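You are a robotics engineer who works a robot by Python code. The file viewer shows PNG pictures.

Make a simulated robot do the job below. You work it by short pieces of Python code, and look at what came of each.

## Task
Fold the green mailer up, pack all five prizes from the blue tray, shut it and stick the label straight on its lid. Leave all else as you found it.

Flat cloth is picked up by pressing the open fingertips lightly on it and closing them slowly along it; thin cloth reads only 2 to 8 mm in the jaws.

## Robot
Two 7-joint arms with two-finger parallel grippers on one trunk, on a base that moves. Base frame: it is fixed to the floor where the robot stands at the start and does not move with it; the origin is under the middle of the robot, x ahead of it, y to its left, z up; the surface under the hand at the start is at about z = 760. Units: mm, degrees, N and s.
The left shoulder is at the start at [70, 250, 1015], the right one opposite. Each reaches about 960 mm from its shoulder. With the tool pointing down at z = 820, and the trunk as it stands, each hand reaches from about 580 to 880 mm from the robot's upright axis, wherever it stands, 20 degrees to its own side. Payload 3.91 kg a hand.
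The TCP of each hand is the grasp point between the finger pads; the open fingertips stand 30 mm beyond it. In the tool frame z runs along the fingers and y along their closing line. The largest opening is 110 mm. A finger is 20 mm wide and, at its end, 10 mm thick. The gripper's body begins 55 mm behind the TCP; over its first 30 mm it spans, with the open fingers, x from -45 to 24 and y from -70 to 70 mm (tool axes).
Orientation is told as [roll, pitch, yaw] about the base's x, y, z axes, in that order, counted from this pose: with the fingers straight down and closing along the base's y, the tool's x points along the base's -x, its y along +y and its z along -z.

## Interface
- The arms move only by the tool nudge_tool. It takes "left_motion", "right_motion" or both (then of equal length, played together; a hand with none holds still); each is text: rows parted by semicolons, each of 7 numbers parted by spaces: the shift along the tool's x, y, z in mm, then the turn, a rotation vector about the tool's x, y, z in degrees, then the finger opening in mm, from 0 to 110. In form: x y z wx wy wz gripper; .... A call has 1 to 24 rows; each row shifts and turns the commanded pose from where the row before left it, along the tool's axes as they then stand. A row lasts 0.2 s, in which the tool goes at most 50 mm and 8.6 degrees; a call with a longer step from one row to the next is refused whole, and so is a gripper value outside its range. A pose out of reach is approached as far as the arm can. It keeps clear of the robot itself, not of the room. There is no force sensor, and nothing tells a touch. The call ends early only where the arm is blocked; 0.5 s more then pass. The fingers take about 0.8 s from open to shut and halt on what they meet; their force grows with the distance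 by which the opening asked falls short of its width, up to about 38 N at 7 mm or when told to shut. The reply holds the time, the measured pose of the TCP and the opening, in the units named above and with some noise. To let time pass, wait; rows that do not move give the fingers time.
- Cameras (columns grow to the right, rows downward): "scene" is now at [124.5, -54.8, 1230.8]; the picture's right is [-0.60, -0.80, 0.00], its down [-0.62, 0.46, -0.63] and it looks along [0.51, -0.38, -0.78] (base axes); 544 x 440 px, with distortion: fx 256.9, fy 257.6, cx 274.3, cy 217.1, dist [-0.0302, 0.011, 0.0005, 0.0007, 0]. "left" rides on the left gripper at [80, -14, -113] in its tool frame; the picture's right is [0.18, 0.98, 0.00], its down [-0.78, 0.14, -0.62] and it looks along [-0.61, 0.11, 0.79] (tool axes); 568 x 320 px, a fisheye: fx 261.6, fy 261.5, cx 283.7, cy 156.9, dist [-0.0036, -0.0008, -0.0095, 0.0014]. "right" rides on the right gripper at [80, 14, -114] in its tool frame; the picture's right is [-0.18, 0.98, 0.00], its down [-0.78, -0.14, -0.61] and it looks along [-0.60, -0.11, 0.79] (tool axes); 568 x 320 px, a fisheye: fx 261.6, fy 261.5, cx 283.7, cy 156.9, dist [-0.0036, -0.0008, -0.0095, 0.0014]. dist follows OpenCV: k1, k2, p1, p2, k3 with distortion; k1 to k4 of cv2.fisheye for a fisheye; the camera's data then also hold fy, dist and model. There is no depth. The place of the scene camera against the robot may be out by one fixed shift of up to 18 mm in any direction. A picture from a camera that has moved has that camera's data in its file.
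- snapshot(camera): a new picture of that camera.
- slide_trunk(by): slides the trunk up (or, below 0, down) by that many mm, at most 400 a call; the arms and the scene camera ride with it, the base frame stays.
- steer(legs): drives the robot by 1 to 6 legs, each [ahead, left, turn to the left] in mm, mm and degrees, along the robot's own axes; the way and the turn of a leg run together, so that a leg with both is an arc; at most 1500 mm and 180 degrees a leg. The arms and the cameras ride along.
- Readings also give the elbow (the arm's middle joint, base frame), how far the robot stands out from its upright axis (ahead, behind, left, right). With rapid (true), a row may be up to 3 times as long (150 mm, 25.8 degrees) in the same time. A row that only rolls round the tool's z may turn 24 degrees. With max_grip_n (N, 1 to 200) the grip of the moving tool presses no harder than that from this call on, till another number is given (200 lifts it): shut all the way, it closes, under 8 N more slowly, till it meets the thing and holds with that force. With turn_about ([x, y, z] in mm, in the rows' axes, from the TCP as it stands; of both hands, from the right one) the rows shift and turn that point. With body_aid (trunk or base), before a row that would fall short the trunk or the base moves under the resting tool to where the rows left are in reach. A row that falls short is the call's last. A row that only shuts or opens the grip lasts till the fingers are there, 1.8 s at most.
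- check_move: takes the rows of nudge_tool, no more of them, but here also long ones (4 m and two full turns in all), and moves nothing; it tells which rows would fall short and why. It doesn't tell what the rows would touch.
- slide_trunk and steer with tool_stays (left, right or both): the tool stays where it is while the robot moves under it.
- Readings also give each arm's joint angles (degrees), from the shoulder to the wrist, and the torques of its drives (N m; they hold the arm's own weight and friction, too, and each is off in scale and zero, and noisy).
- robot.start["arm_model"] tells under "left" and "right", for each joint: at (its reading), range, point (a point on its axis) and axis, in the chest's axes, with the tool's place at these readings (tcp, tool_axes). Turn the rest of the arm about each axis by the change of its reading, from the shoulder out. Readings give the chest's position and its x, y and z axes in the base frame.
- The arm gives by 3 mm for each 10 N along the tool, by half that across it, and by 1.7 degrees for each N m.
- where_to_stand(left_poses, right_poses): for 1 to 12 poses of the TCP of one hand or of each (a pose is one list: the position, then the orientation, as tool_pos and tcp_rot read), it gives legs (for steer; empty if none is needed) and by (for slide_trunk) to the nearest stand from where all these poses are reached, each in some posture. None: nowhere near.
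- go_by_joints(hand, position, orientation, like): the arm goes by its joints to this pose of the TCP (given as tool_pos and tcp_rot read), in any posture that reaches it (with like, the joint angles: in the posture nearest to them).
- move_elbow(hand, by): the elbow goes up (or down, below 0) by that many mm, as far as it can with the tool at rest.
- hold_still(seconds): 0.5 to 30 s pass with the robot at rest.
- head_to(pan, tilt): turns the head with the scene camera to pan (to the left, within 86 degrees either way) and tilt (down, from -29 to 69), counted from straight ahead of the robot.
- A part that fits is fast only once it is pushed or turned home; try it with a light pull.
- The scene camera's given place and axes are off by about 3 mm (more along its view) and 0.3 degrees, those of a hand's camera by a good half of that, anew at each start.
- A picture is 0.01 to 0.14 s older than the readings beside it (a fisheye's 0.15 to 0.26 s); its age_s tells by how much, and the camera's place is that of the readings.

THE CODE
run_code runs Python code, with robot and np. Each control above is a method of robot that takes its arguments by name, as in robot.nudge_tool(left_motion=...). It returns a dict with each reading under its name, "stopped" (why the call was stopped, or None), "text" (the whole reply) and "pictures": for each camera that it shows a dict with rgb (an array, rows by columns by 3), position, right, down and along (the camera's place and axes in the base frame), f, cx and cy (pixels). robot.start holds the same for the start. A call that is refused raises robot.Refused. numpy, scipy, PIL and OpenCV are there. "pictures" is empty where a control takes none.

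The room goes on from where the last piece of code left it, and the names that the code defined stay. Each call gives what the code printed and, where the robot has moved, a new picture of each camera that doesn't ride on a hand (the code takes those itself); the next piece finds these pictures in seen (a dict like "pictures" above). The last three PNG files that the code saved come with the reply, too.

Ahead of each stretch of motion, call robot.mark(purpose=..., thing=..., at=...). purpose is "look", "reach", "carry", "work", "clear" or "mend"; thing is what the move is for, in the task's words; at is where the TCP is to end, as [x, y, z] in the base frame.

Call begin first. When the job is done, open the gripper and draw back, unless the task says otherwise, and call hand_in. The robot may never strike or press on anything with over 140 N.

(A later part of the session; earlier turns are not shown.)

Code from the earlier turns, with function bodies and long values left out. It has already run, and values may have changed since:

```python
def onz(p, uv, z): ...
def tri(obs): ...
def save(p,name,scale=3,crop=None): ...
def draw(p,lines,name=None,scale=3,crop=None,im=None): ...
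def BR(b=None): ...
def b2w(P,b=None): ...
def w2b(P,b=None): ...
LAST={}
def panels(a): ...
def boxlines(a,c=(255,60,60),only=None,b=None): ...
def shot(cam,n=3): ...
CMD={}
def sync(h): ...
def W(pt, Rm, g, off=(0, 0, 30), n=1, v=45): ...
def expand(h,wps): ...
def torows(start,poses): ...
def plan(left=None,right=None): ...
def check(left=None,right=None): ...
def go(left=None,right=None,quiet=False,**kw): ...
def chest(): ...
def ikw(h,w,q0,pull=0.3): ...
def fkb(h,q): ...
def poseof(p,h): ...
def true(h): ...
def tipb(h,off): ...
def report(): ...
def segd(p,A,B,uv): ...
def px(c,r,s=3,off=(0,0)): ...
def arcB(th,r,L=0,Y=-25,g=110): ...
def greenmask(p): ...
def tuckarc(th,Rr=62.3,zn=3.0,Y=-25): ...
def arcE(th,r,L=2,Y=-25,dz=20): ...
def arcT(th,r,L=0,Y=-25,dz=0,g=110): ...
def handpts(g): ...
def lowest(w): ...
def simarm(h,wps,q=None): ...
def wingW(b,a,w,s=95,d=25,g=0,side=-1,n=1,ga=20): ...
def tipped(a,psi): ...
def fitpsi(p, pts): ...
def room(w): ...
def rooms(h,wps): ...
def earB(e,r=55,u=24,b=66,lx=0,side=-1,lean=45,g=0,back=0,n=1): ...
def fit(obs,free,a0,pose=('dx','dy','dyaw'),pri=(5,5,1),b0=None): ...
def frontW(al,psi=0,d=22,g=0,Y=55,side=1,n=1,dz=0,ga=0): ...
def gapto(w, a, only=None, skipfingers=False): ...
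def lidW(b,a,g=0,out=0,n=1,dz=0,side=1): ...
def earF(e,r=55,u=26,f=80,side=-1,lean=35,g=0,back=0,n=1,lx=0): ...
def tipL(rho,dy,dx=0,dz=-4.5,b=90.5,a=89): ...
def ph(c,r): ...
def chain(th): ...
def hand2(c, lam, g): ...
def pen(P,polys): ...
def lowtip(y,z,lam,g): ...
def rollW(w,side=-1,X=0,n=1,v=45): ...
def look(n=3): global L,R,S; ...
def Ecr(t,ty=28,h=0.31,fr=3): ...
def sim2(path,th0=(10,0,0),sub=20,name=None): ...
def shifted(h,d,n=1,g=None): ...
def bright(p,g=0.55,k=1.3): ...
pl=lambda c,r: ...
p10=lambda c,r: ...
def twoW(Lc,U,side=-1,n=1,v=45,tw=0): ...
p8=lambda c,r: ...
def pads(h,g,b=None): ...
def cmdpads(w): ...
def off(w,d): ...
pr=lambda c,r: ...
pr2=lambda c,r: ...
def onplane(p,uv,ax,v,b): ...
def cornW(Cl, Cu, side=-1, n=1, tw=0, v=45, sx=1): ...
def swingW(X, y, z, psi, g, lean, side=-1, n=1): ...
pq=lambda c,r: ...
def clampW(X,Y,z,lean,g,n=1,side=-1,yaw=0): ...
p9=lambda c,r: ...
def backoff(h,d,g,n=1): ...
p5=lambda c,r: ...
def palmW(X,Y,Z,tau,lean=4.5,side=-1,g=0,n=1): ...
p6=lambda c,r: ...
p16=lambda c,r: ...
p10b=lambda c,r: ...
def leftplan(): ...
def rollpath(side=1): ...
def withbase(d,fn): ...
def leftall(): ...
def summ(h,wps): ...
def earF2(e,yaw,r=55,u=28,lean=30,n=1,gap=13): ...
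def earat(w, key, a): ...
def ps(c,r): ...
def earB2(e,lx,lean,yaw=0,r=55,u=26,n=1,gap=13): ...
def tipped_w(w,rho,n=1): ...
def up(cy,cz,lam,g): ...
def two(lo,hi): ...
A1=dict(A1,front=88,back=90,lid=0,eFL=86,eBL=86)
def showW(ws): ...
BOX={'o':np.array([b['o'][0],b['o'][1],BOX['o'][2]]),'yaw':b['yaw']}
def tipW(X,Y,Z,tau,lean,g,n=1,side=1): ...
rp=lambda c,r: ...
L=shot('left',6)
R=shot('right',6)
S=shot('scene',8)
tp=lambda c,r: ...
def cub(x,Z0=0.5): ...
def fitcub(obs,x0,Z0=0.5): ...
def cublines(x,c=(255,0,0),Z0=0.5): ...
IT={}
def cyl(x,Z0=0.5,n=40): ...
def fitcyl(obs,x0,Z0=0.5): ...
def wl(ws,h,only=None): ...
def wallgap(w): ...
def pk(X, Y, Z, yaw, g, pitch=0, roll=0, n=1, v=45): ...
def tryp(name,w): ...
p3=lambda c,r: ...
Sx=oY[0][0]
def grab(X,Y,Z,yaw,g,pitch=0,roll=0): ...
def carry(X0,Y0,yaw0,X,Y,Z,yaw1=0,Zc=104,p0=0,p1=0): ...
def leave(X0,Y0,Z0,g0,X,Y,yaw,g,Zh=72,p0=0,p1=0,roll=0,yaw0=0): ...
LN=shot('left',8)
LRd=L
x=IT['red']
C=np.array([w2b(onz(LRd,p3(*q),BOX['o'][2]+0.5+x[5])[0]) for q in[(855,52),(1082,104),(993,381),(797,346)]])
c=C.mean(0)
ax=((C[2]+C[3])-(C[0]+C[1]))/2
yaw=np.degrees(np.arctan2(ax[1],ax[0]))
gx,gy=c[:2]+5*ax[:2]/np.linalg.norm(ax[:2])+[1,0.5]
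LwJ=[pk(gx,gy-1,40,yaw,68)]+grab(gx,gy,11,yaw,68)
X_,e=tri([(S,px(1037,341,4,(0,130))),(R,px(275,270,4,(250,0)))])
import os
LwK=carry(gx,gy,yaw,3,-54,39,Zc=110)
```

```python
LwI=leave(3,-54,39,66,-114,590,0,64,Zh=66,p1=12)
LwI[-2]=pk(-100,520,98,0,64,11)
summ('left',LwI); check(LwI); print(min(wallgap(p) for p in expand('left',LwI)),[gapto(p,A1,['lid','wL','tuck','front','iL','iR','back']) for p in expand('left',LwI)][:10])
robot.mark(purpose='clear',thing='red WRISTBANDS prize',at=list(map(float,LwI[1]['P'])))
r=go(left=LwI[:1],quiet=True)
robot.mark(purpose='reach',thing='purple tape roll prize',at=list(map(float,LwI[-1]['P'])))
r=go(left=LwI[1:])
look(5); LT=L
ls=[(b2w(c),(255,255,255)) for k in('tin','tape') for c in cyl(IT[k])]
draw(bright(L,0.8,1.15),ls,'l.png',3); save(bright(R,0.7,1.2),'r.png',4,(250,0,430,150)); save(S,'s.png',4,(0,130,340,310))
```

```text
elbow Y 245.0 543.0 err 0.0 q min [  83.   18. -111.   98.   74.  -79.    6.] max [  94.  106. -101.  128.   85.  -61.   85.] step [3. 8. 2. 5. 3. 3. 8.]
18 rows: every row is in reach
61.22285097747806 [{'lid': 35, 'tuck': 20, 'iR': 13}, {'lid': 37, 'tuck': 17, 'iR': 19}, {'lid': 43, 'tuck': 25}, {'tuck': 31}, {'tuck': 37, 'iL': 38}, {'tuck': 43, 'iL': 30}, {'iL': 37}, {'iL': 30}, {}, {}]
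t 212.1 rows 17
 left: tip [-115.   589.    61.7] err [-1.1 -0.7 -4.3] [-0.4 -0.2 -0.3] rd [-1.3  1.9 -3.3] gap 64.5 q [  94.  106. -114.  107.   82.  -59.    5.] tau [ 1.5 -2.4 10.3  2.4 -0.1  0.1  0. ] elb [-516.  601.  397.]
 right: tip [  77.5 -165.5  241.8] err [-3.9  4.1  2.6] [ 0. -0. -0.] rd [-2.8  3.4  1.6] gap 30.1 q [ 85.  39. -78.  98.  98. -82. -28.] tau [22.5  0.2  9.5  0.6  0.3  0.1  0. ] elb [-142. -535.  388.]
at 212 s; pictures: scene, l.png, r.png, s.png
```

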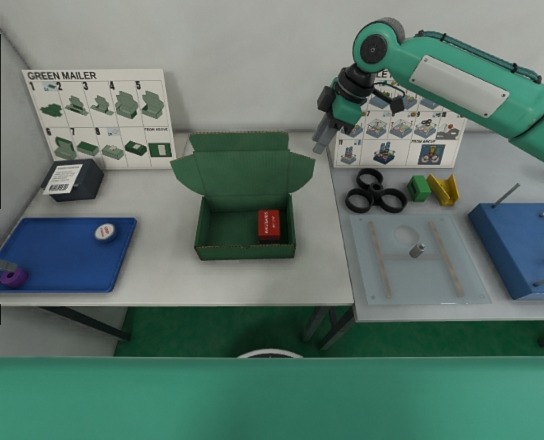

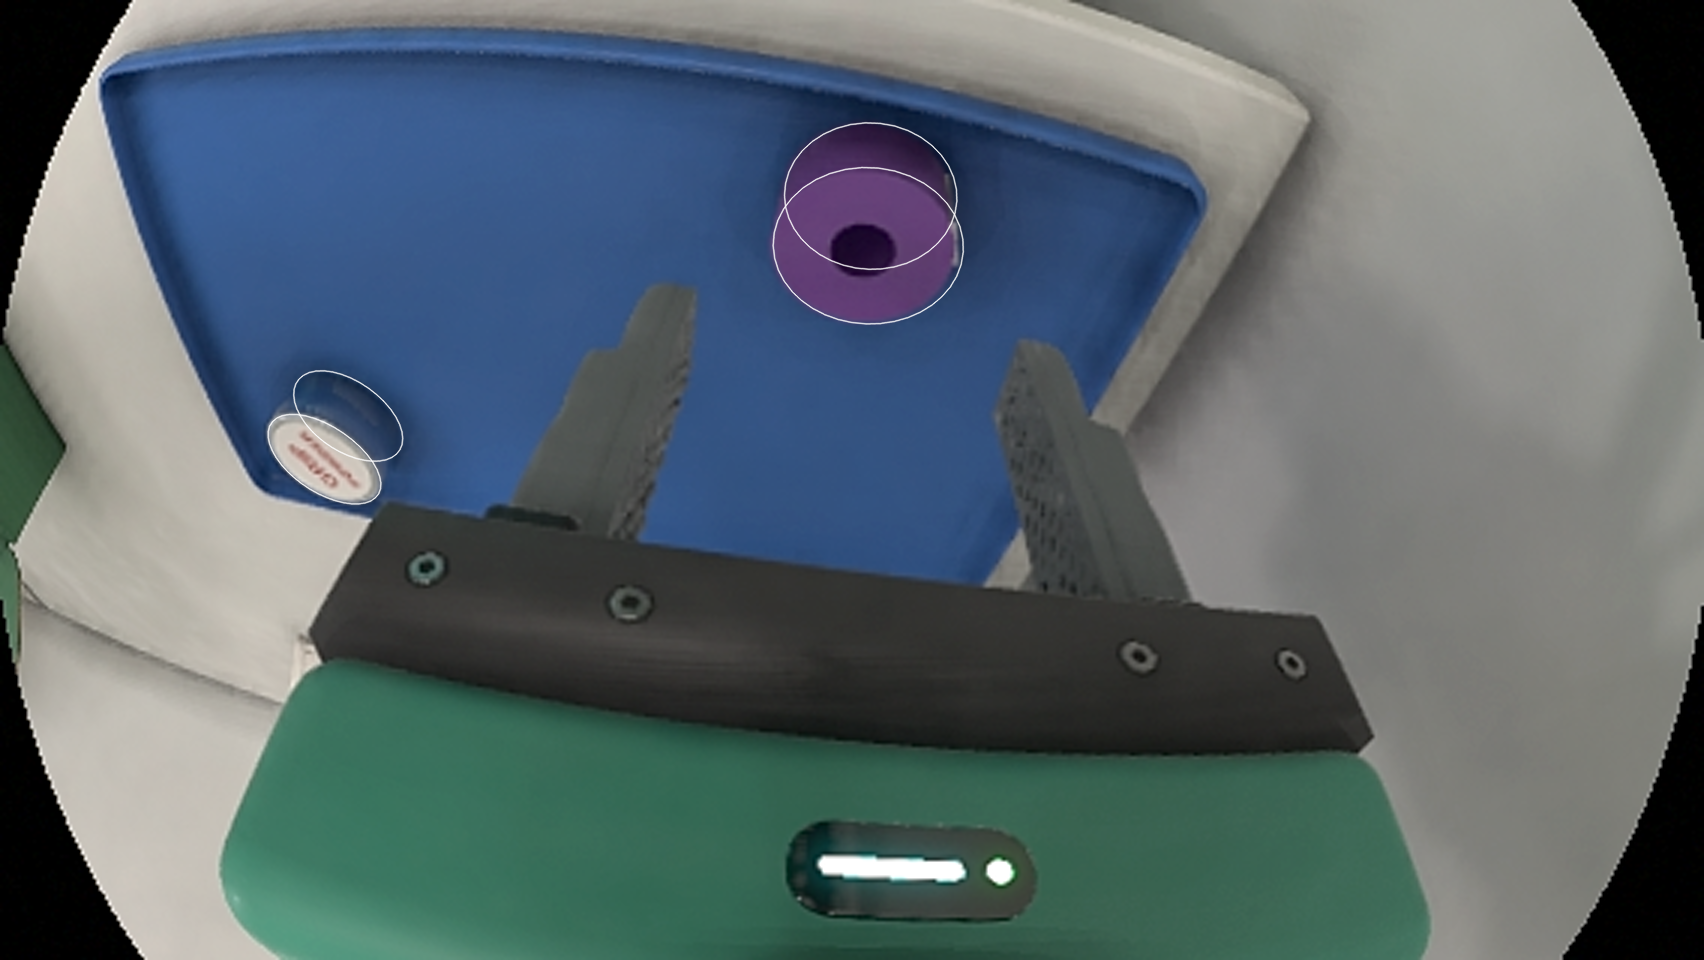

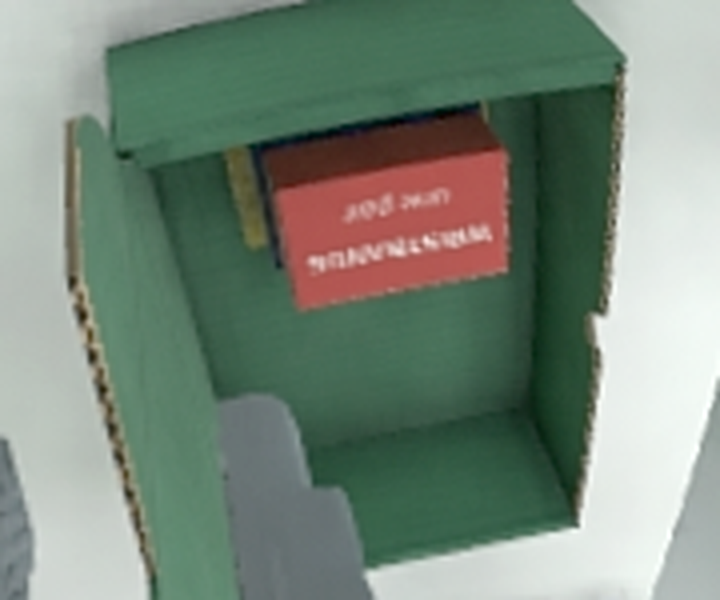

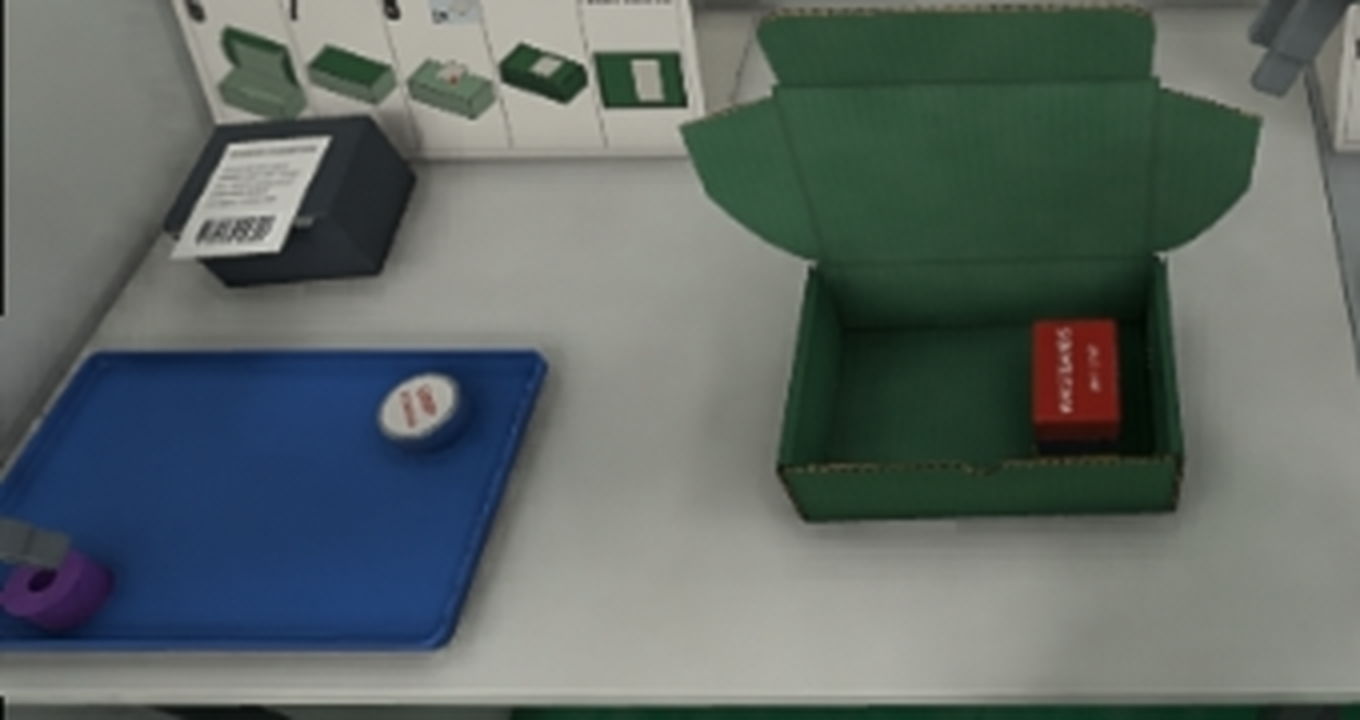

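```python
LwJ=grab(-112,590.5,11,0,62,pitch=12)
robot.mark(purpose='reach',thing='purple tape roll prize',at=list(map(float,LwJ[-1]['P'])))
r=go(left=LwJ)
z0=tipb('left',(0,0,30))[2]; save(shot('left',2),'a.png',2)
assert 40<LAST['left_finger_gap']<50
LwK=carry(-112,590.5,0,41,50,z0-0.8+1.0,Zc=110,p0=12,p1=12)
print([gapto(dict(p,g=46),A1,['lid','wL','tuck','front','iL','back']) for p in expand('left',LwK)][-9:])
robot.mark(purpose='carry',thing='purple tape roll prize',at=list(map(float,LwK[-1]['P'])))
r=go(left=LwK)
look(4)
save(bright(L,0.7,1.2),'l.png',2); save(bright(R,0.7,1.2),'r.png',4,(250,0,430,150)); save(S,'s.png',4,(160,150,340,290))
```

```text
t 215.3 rows 5
 left: tip [-112.1  590.8    5.3] err [-0.3  0.5 -5.8] [-0.4 -0.4  0. ] rd [ 0.4  1.9 -3.3] gap 41.0 q [  90.  102. -118.  104.   81.  -50.    7.] tau [ 2.2  0.3 10.6  2.2 -0.   0.3  0. ] elb [-490.  605.  393.]
 right: tip [  77.6 -165.   241.9] err [-3.8  4.6  2.7] [ 0. -0.  0.] rd [-2.7  3.8  1.8] gap 30.1 q [ 86.  39. -78.  98.  98. -83. -28.] tau [22.2  0.5  9.6  0.4  0.3  0.2  0. ] elb [-143. -536.  382.]
[{'iL': 35}, {'iL': 34}, {'lid': 42, 'tuck': 36, 'wL': 42, 'iL': 31}, {'lid': 27, 'tuck': 21, 'wL': 38, 'iL': 35}, {'back': 36, 'lid': 24, 'tuck': 24, 'wL': 40, 'iL': 26}, {'back': 31, 'lid': 21, 'tuck': 26, 'wL': 37, 'iL': 28}, {'back': 29, 'lid': 20, 'tuck': 34, 'wL': 36, 'iL': 24}, {'front': 41, 'back': 29, 'lid': 20, 'tuck': 37, 'wL': 36, 'iL': 12}, {'front': 40, 'back': 29, 'lid': 20, 'tuck': 37, 'wL': 36, 'iL': 10}]
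t 219.6 rows 20
 left: tip [39.4 47.8  4. ] err [-1.8 -2.  -1.5] [-0.3 -0.5  0. ] rd [-2.6 -1.7  0.3] gap 41.0 q [  82.   31. -109.  107.   63.  -68.   86.] tau [20.4  0.9  9.4  2.6 -0.4  0.2  0. ] elb [-85. 388. 350.]
 right: tip [  78.5 -166.3  242.6] err [-3.   3.2  3.4] [ 0.2 -0.  -0.1] rd [-3.1  0.6  2.4] gap 30.1 q [ 85.  39. -77.  98.  98. -83. -28.] tau [21.6  0.   9.2  0.1  0.2  0.3 -0. ] elb [-143. -536.  382.]
at 220 s; pictures: scene, l.png, r.png, s.png
```

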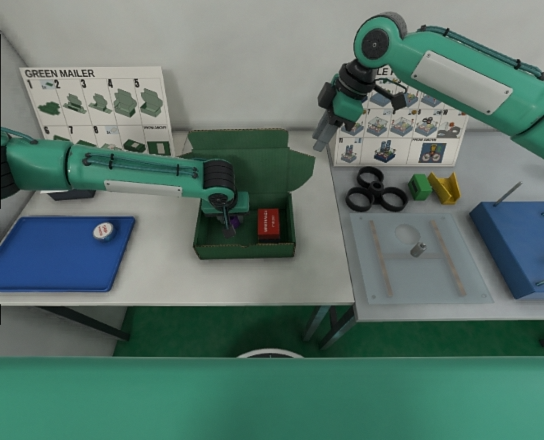

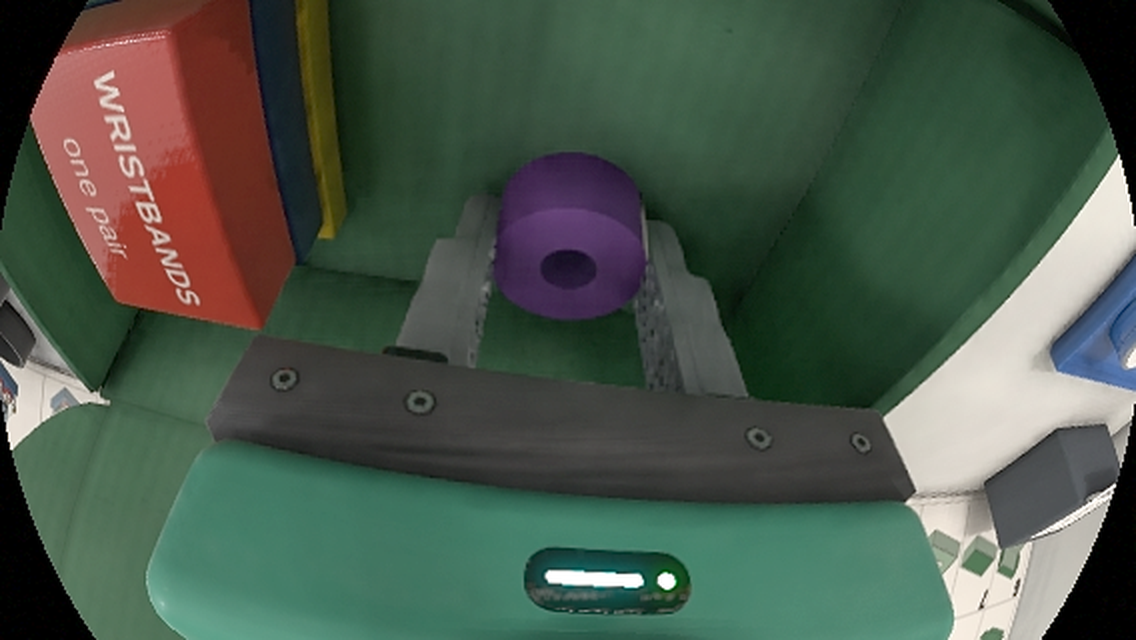

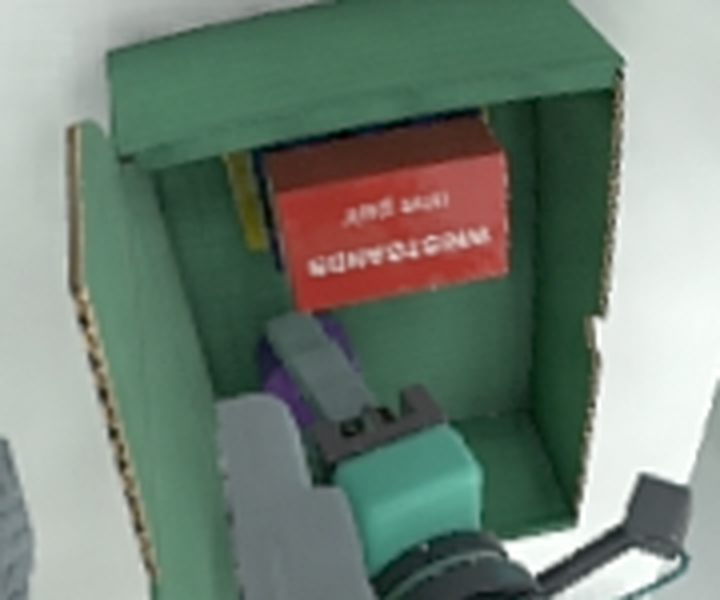

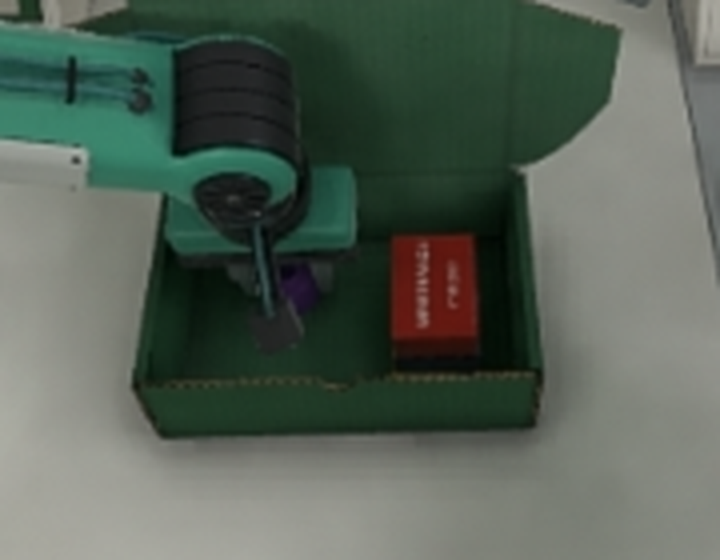

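```python
LwI=[pk(41,50,5.5,0,56,12),pk(35,51,44,0,56,12),pk(18,56,92,-3,58,11),pk(-2,100,108,-8,64,8),pk(0,320,100,-26,72,1),pk(9,398,66,-30,72)]
summ('left',LwI); check(LwI); print([gapto(p,A1,['lid','wL','tuck','front','iL','iR','back']) for p in expand('left',LwI)][:10])
robot.mark(purpose='clear',thing='purple tape roll prize',at=list(map(float,LwI[1]['P'])))
r=go(left=LwI[:1],quiet=True)
robot.mark(purpose='reach',thing='GRIP POWDER tin prize',at=list(map(float,LwI[-1]['P'])))
r=go(left=LwI[1:])
look(5); LTin=L
ls=[(b2w(c),(255,255,255)) for k in('tin',) for c in cyl(IT[k])]
draw(bright(L,0.8,1.15),ls,'l.png',3); save(bright(R,0.7,1.2),'r.png',4,(250,0,430,150)); save(S,'s.png',4,(0,130,340,310))
```

```text
elbow Y 332.0 521.0 err 0.0 q min [  83.   31. -112.  106.   64.  -75.    5.] max [  96.   73. -105.  119.   86.  -69.   85.] step [ 3.  6.  2.  4.  3.  2. 11.]
13 rows: every row is in reach
[{'front': 40, 'back': 29, 'lid': 20, 'tuck': 37, 'wL': 36, 'iL': 10}, {'back': 36, 'lid': 27, 'tuck': 35, 'wL': 43, 'iL': 21}, {'back': 45, 'lid': 34, 'tuck': 35, 'iL': 23}, {'lid': 42, 'tuck': 36, 'iL': 26}, {'tuck': 40, 'iL': 25}, {'iL': 38}, {'iL': 31}, {'iL': 43}, {}, {}]
t 224.5 rows 12
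 left: tip [  5.7 401.4  63.7] err [-3.5  3.5 -2.3] [-0.3 -0.5  0.2] rd [-2.4  1.8 -0.2] gap 72.2 q [  91.   75. -110.  106.   84.  -71.    5.] tau [13.1 -1.6  8.6  2.  -0.  -0.1  0. ] elb [-298.  583.  401.]
 right: tip [  78.1 -165.   242.5] err [-3.3  4.5  3.3] [ 0.1 -0.  -0.1] rd [-2.5  2.5  1.7] gap 30.1 q [ 85.  39. -77.  98.  98. -83. -28.] tau [22.1 -0.3  9.5  0.6  0.2  0.2 -0. ] elb [-143. -536.  382.]
at 225 s; pictures: scene, l.png, r.png, s.png
```

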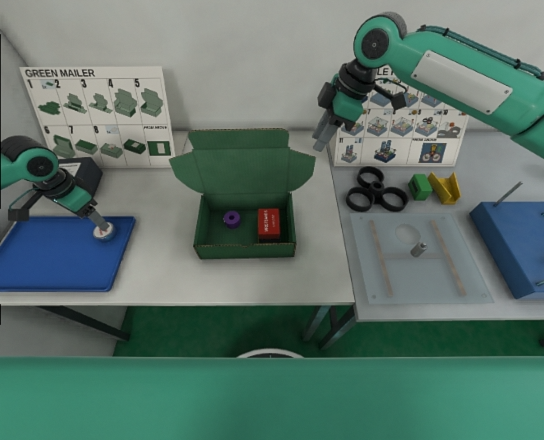

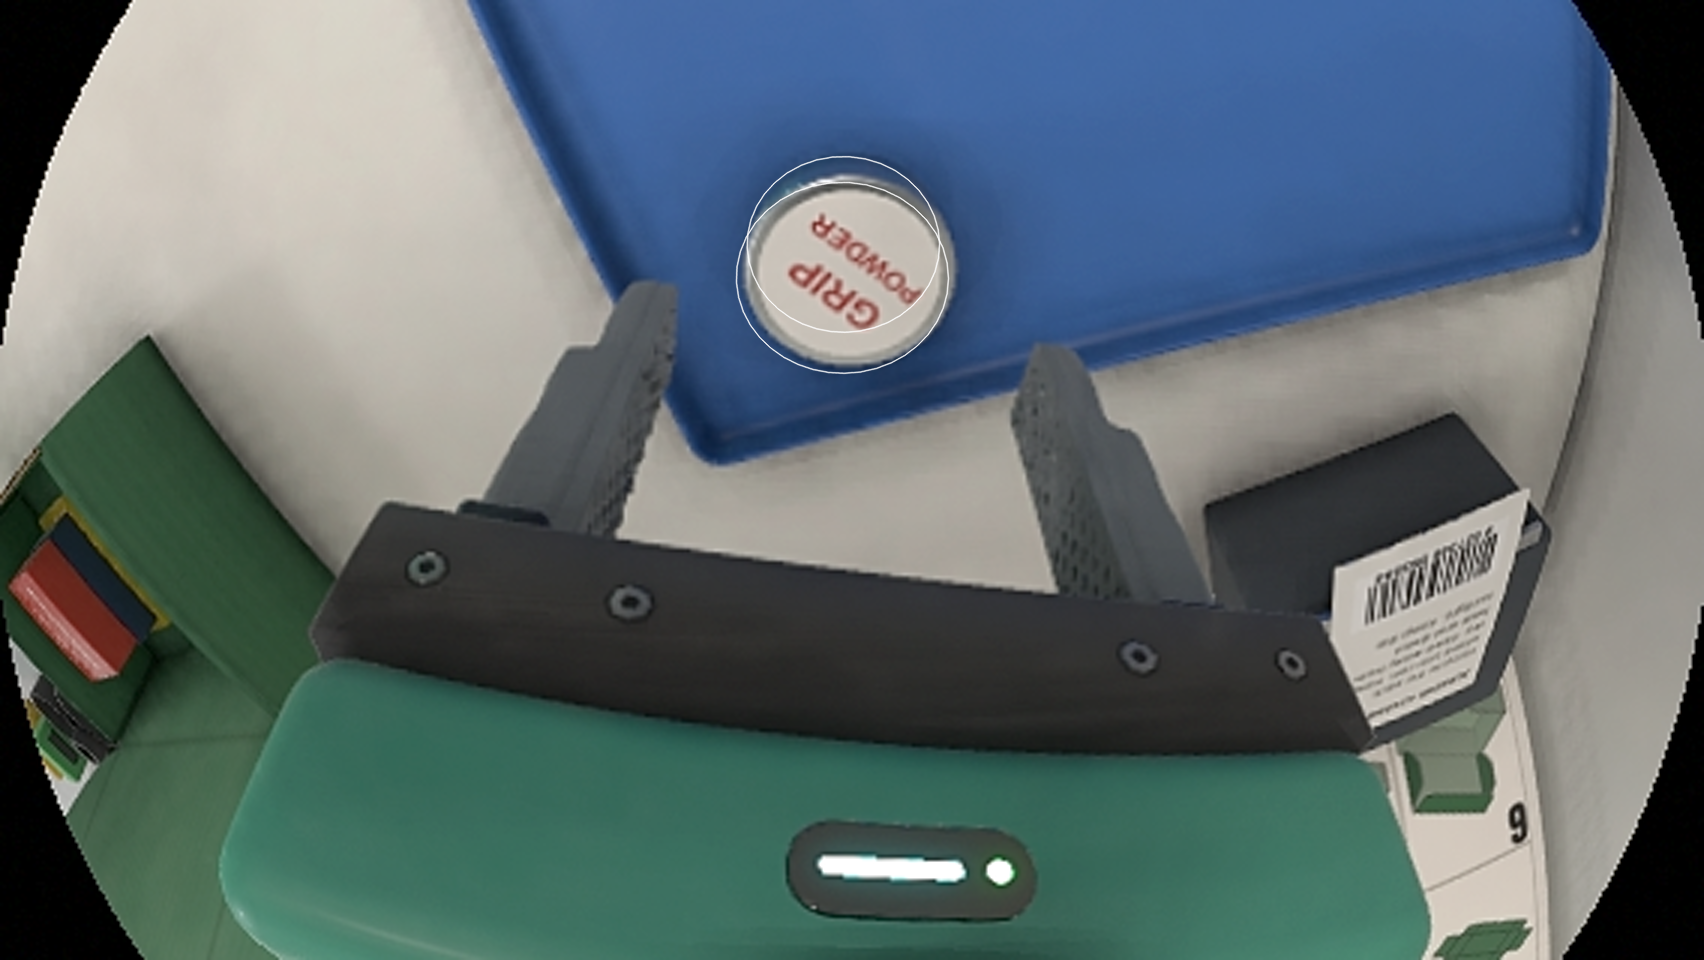

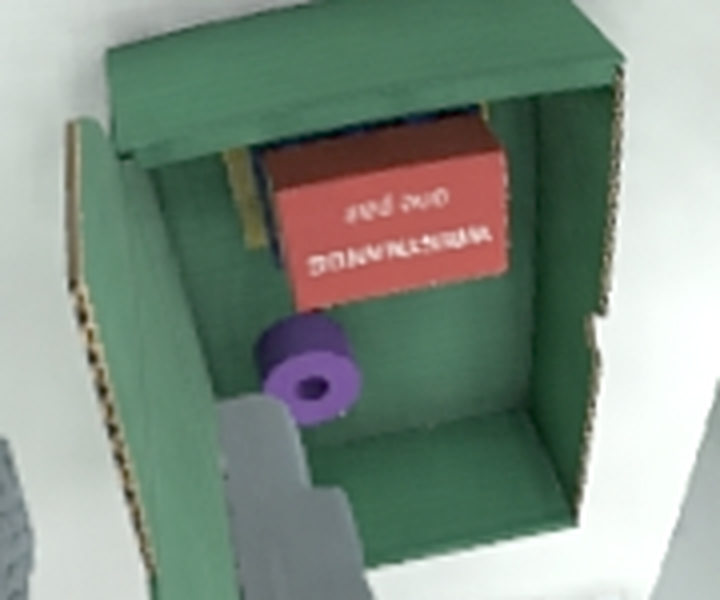

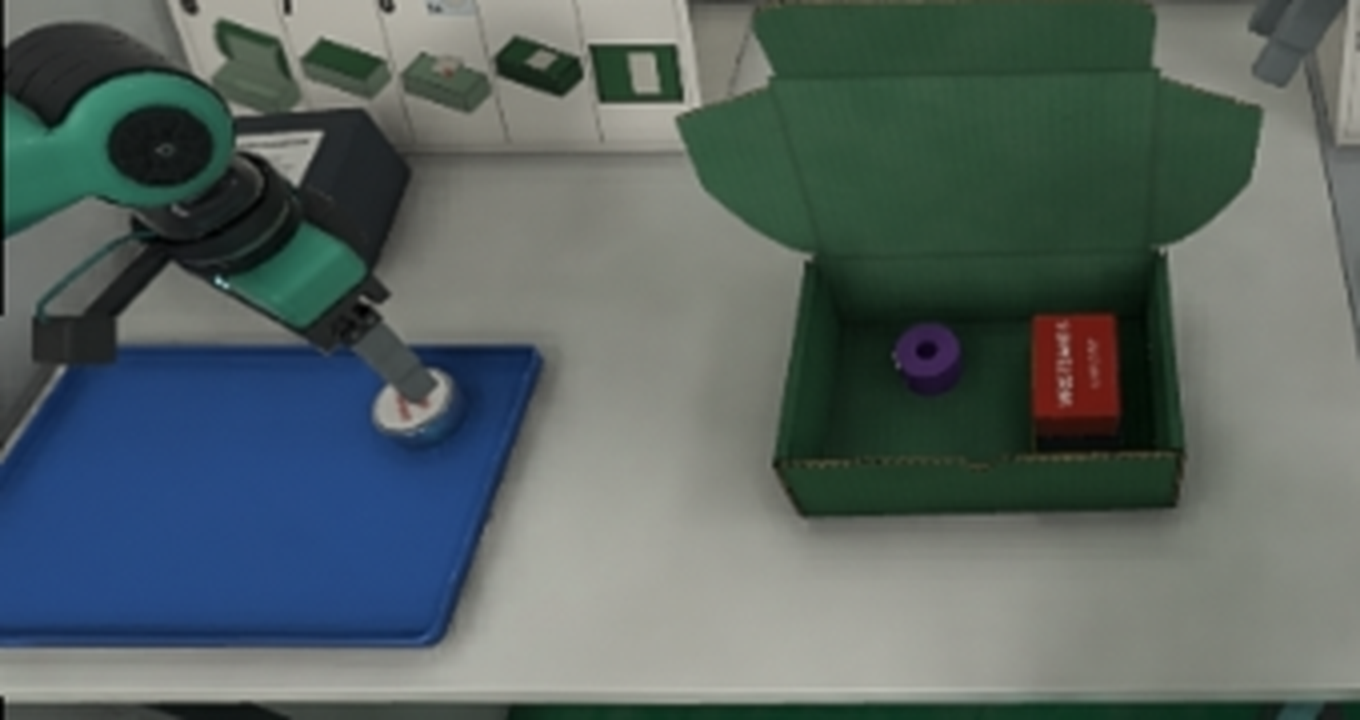

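```python
c=w2b(onz(LTin,p3(851,270),BOX['o'][2]+24)[0]); print(c)
LwJ=grab(c[0]+2,c[1]-1,8.5,-30,70)
robot.mark(purpose='reach',thing='GRIP POWDER tin prize',at=list(map(float,LwJ[-1]['P'])))
r=go(left=LwJ)
zt=tipb('left',(0,0,30))[2]
look(6); LTin2=L
save(bright(L,0.8,1.15),'l.png',2); save(bright(R,0.7,1.2),'r.png',6,(220,0,430,200)); save(bright(S,0.8,1.15),'s.png',7,(160,115,330,270))
```

```text
[  5.92 401.18  24.  ]
t 227.3 rows 5
 left: tip [  4.  400.8   5.1] err [-4.2  0.7 -3.4] [-0.1 -0.4  0.1] rd [-3.5 -1.  -2. ] gap 52.5 q [  88.   72. -115.  103.   82.  -63.    6.] tau [13.4  0.4  8.6  1.1  0.3  0.   0. ] elb [-281.  578.  389.]
 right: tip [  78.1 -165.1  242.5] err [-3.4  4.4  3.3] [ 0.1 -0.  -0.1] rd [-2.6  2.5  1.7] gap 30.1 q [ 85.  39. -77.  98.  98. -83. -28.] tau [21.6 -0.1  9.6  0.2  0.3  0.2 -0. ] elb [-145. -538.  381.]
at 227 s; pictures: scene, l.png, r.png, s.png
```

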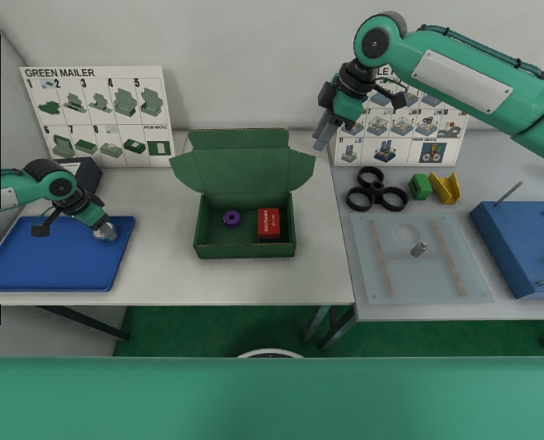

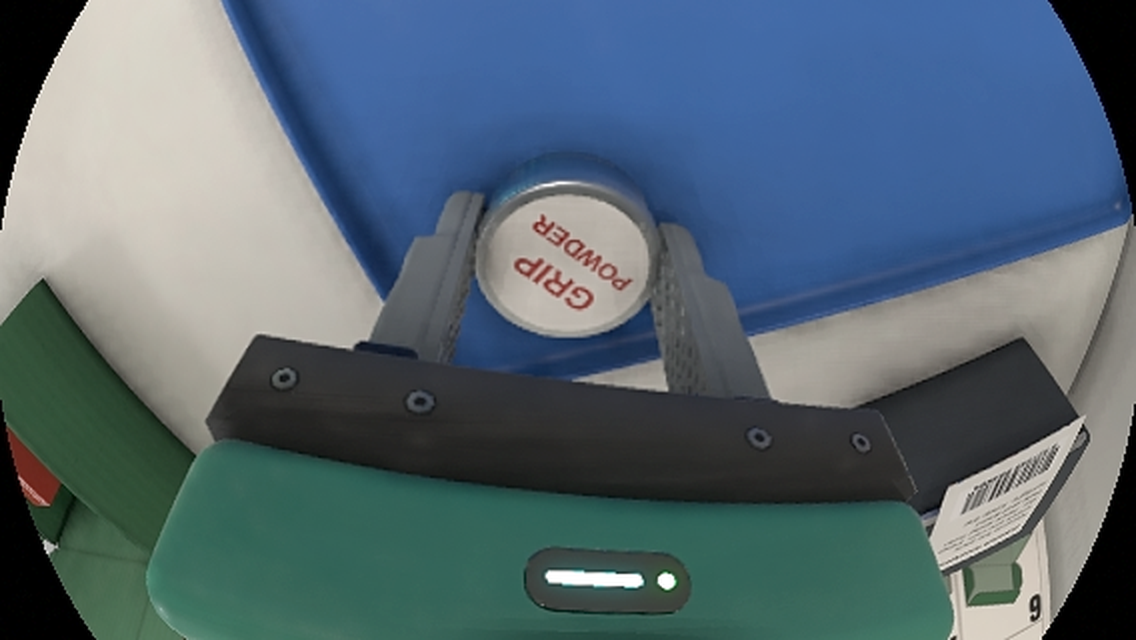

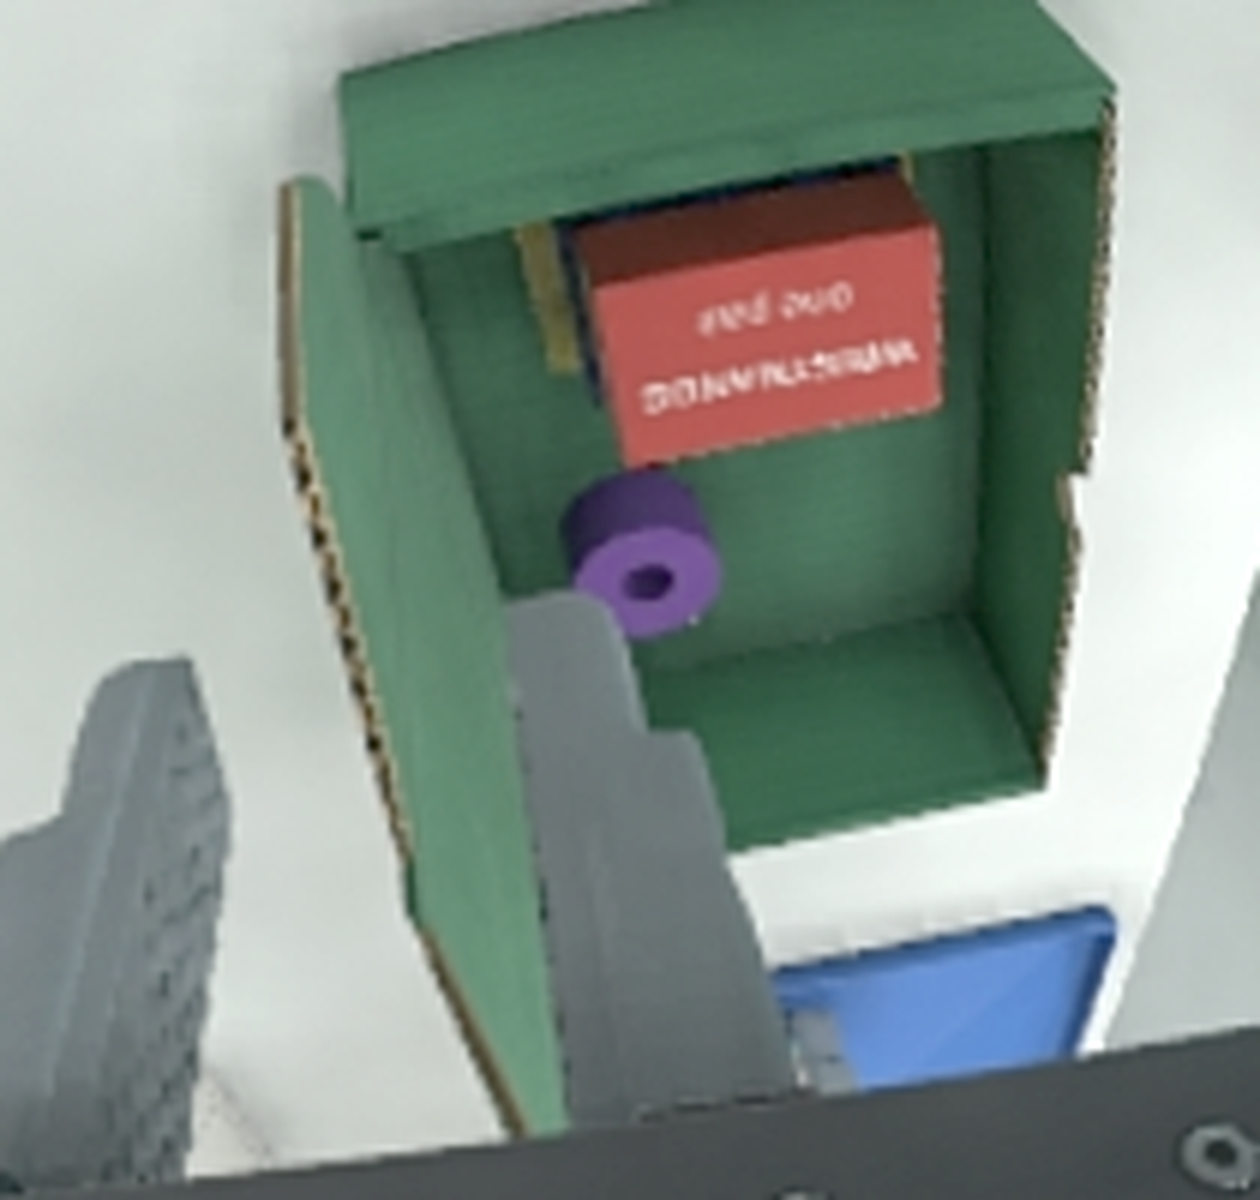

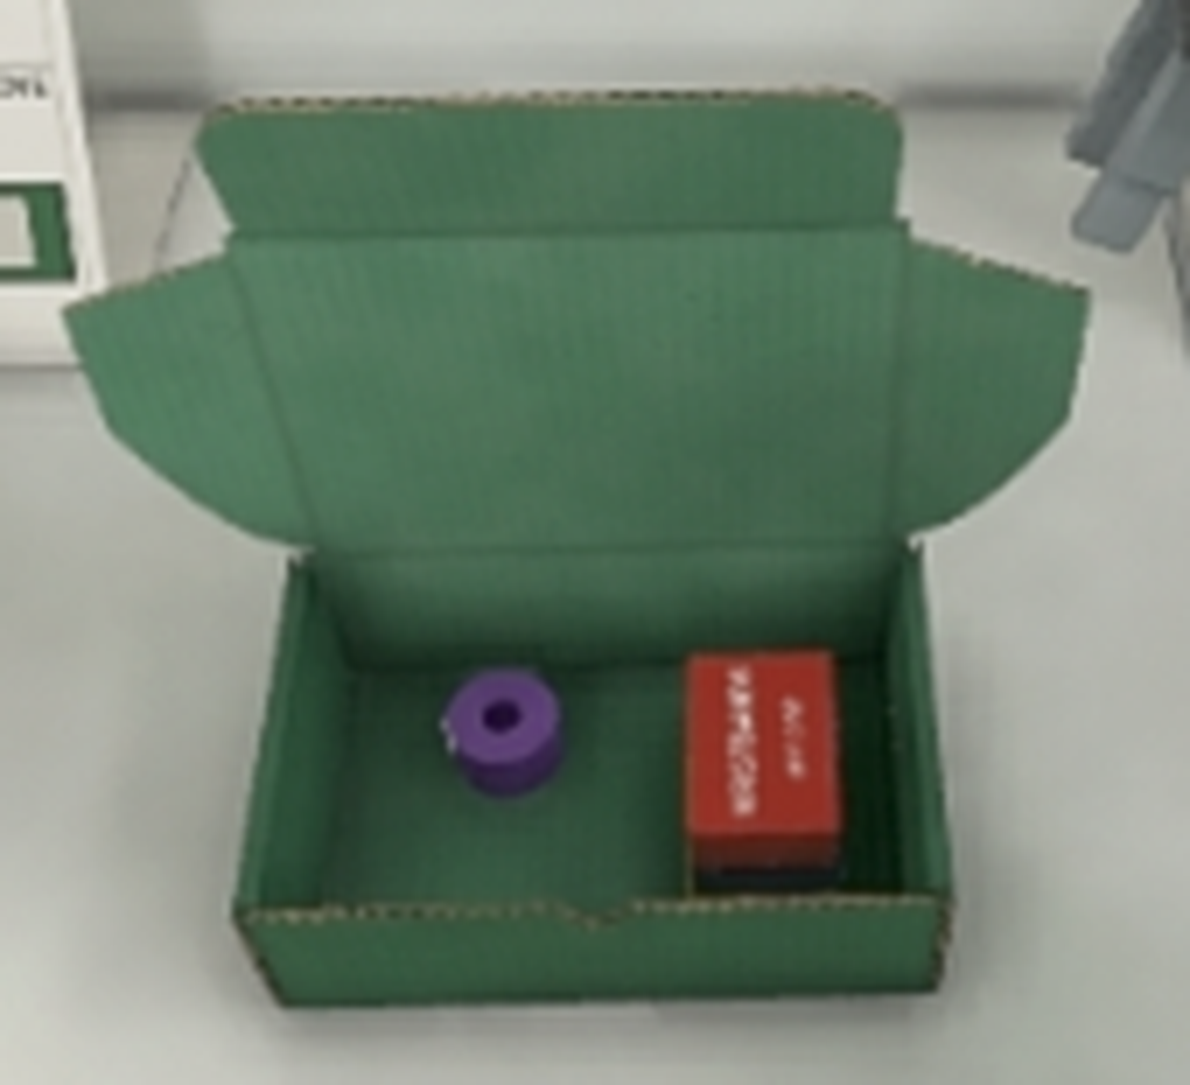

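```python
s7=lambda c,r: px(c,r,7,(160,115)); r6=lambda c,r: px(c,r,6,(220,0))
A1.update(oL=89.3,oR=89.3)
oS=[(S,'front',2,s7(245,915)),(S,'front',1,s7(942,900)),(S,'oL',0,s7(284,1003)),(S,'oR',0,s7(936,989)),(S,'lid',2,s7(228,237)),(S,'lid',1,s7(910,222)),(S,'lid',3,s7(312,553)),(S,'lid',0,s7(892,541)),
(S,'wL',5,s7(62,314)),(S,'wL',4,s7(110,430)),(S,'wR',5,s7(1091,290)),(S,'wR',4,s7(1069,416)),(S,'tuck',(3,4),s7(550,100))]
oR=[(R,'wR',5,r6(289,430)),(R,'wR',4,r6(288,186)),(R,'lid',1,r6(414,912)),(R,'oR',1,r6(343,79)),(R,'oR',3,r6(1110,92)),(R,'oL',3,r6(1045,788)),(R,'tuck',(0,1),r6(480,1060))]
fr=['front','back','lid','wL','wR','tuck']
aS,bS=fit(oS,fr,A1,pose=('dx','dy','dyaw'),pri=(8,8,2))
aR,bR=fit(oR,['back','lid','wR','tuck'],A1,pose=('dx','dy','dyaw','dz'),pri=(8,8,1,4))
a,b=fit(oS+oR,fr,A1,pose=('dx','dy','dyaw'),pri=(8,8,2))
print('wing R in hand-camera fit',w2b(b2w(panels(aR)['wR'],bR)).round(1))
draw(bright(S,0.8,1.15),boxlines(aS,b=bS),'a.png',6,(160,115,330,270)); draw(bright(R,0.7,1.2),boxlines(aR,b=bR,only=['wR','lid','tuck','oR','back','front']),'b.png',5,(220,0,430,200))
```

```text
{'front': 88.0, 'back': 90.4, 'lid': -2.2, 'wL': -0.7, 'wR': -0.0, 'tuck': 18.6, 'dx': 2.4, 'dy': 2.3, 'dyaw': -0.4} res [-0.1  0.2 -0.1 -0.2  0.   0.3 -0.1 -0.2 -0.5 -0.2  0.2  0.1  1.4  0.2 -0.3  0.1 -0.6 -0.6 -0.3  0.3  0.3  0.2  0.4 -0.3 -0. ]
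{'back': 88.8, 'lid': -1.1, 'wR': 1.6, 'tuck': 17.0, 'dx': 0.1, 'dy': 7.5, 'dyaw': -0.2, 'dz': 1.0} res [-0.2 -0.9  0.1  0.6 -0.  -0.2 -0.7  0.6  0.5  0.2  0.5  0.1  0. ]
{'front': 89.7, 'back': 88.7, 'lid': -0.9, 'wL': -3.1, 'wR': 2.1, 'tuck': 18.0, 'dx': 0.5, 'dy': 6.0, 'dyaw': -0.1} res [-1.5  0.4 -1.5 -0.5 -1.4  1.2 -1.3  0.3 -2.3 -0.3 -1.7 -0.3 -0.2  0.3 -1.9 -0.1 -2.1 -1.2 -1.7 -0.3 -1.5  0.3 -1.2 -0.1 -0.7 -0.6 -3.1 -0.3 -1.2 -0.9 -1.9
 -1.3 -0.4 -0.2 -1.2  0.3 -0.8  0.6]
wing R in hand-camera fit [[  80.5 -104.7   77.9]
 [  80.2 -114.7   79. ]
 [  80.1 -133.7   90. ]
 [  80.4 -152.7  112. ]
 [  81.1 -168.7  142. ]
 [  83.3 -168.7  198.9]
 [  86.2 -104.7  221.8]]
at 227 s; pictures: a.png, b.png
```

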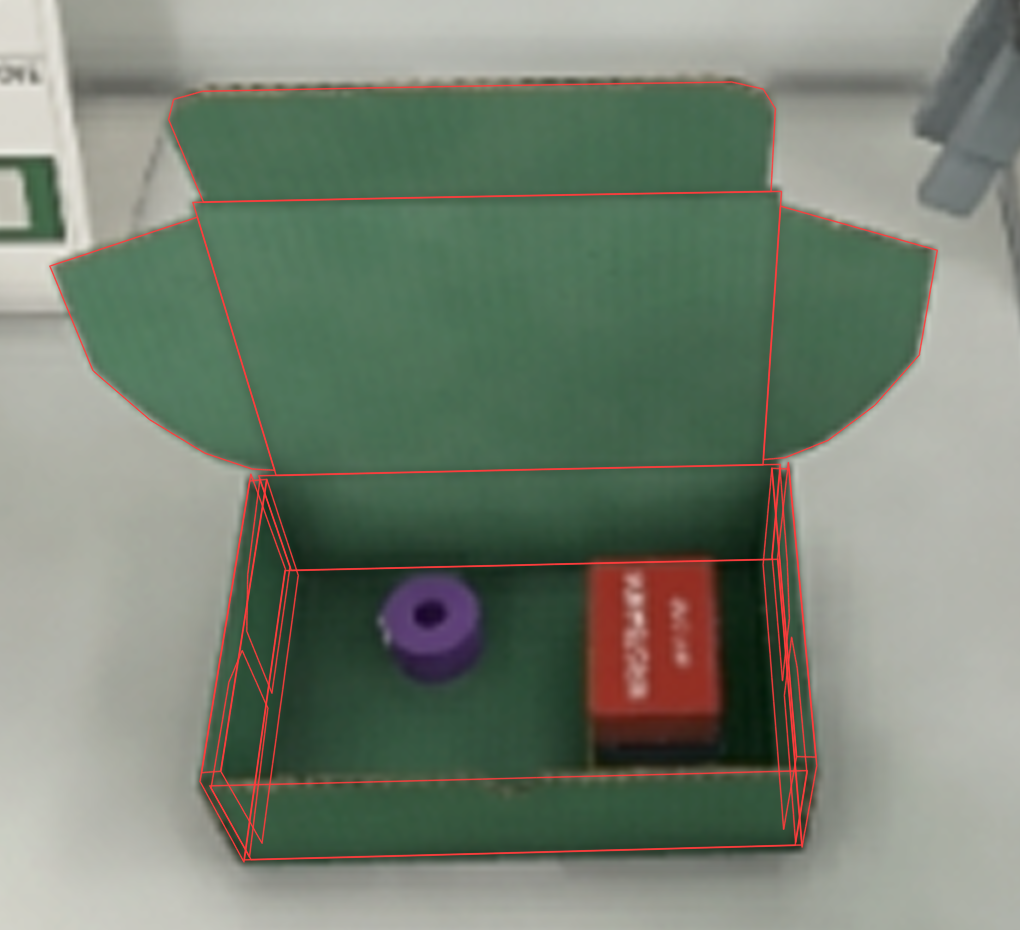

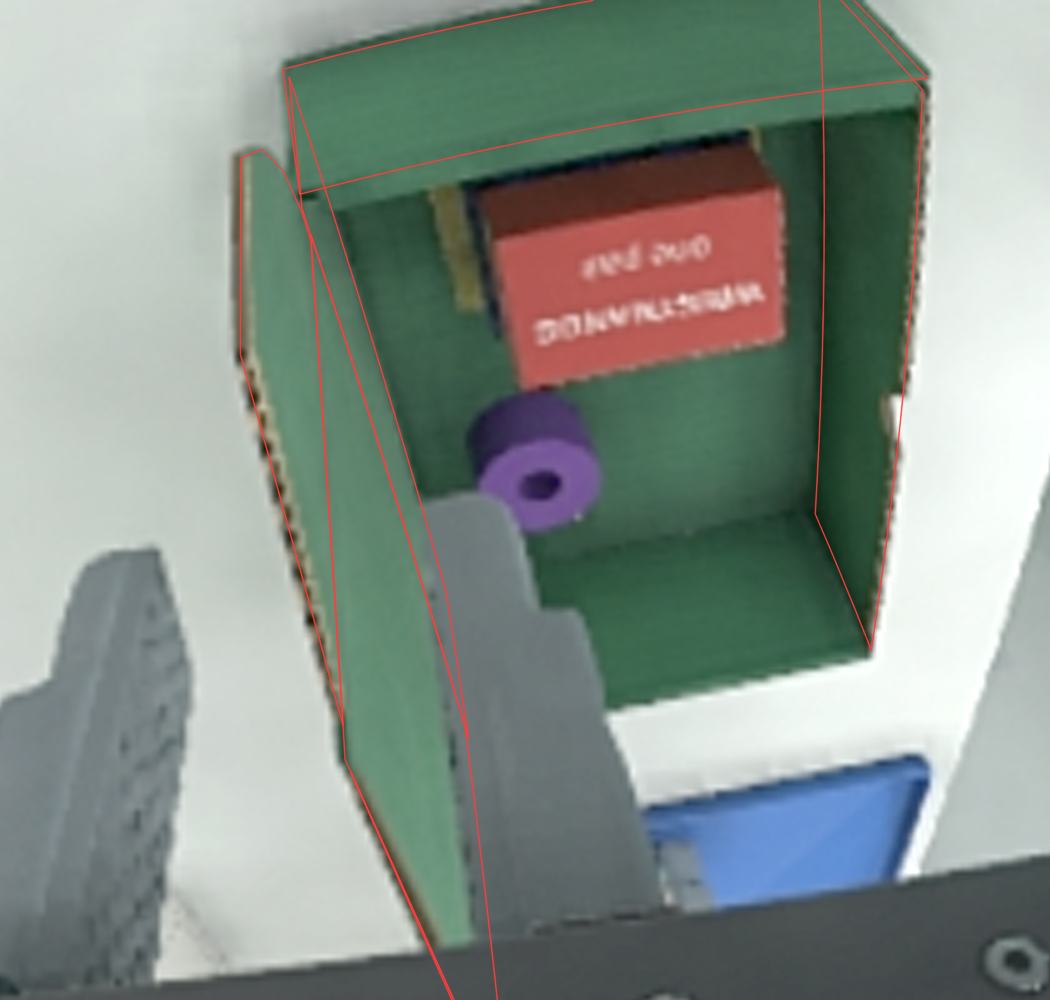

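```python
BOXP=dict(BOX)   # frame of the tray measurements
LwK=carry(c[0]+2,c[1]-1,-30,-15,53,zt-0.8+1.6,yaw1=-30,Zc=110)
BOX={'o':b2w([2.5,2.7,0]),'yaw':BOX['yaw']-0.3}
A1.update(front=89,back=89,lid=-1.2,wL=-1,wR=1.5,tuck=18)
def rW(a_,w,g=0,n=1,out=0,b_=89):
    x=wingW(b_,a_,w,s=112,d=38,g=g,side=-1,ga=70,n=n); x['P']=x['P']-x['R'][:,2]*out+BR()@eR; return x
eR=np.array([1,0.3,-1.5])
nL=len(expand('left',LwK))
RwK=[dict(CMD['right'],n=nL-6),rW(87.8,1.5,30,2,30),rW(87.8,1.5,26,3)]
print([gapto(dict(p,g=53),A1,['lid','wL','tuck','front','iL','back']) for p in expand('left',LwK)][-9:])
robot.mark(purpose='carry',thing='GRIP POWDER tin prize',at=list(map(float,LwK[-1]['P'])))
r=go(left=LwK,right=RwK)
look(4)
save(bright(L,0.7,1.2),'l.png',2); save(bright(R,0.7,1.2),'r.png',2.5); save(S,'s.png',4,(130,60,380,290))
```

```text
[{}, {'iL': 35}, {'tuck': 35, 'iL': 34}, {'tuck': 26, 'iL': 36}, {'front': 35, 'tuck': 23, 'iL': 24}, {'front': 36, 'lid': 41, 'tuck': 22, 'iL': 27}, {'front': 33, 'lid': 37, 'tuck': 22, 'iL': 24}, {'front': 23, 'lid': 37, 'tuck': 25, 'iL': 19}, {'front': 22, 'lid': 37, 'tuck': 25, 'iL': 17}]
t 231.4 rows 15
 left: tip [-20.1  50.4   4.3] err [-2.5  0.3 -1.6] [-0.1 -0.4  0.2] rd [-0.9 -0.1 -0.8] gap 52.5 q [  84.   32. -111.  109.   76.  -69.   53.] tau [20.4  0.7  8.7  3.1  0.1 -0.2  0. ] elb [-90. 388. 359.]
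 right: tip [  82.4 -146.3  184.6] err [-2.2  3.4  1.5] [-0.  -0.2 -0. ] rd [-1.7  0.9  0.6] gap 25.9 q [ 81.  36. -80.  96.  95. -80. -32.] tau [22.6  0.3  9.7  1.1  0.3  0.2 -0. ] elb [-133. -523.  354.]
at 231 s; pictures: scene, l.png, r.png, s.png
```

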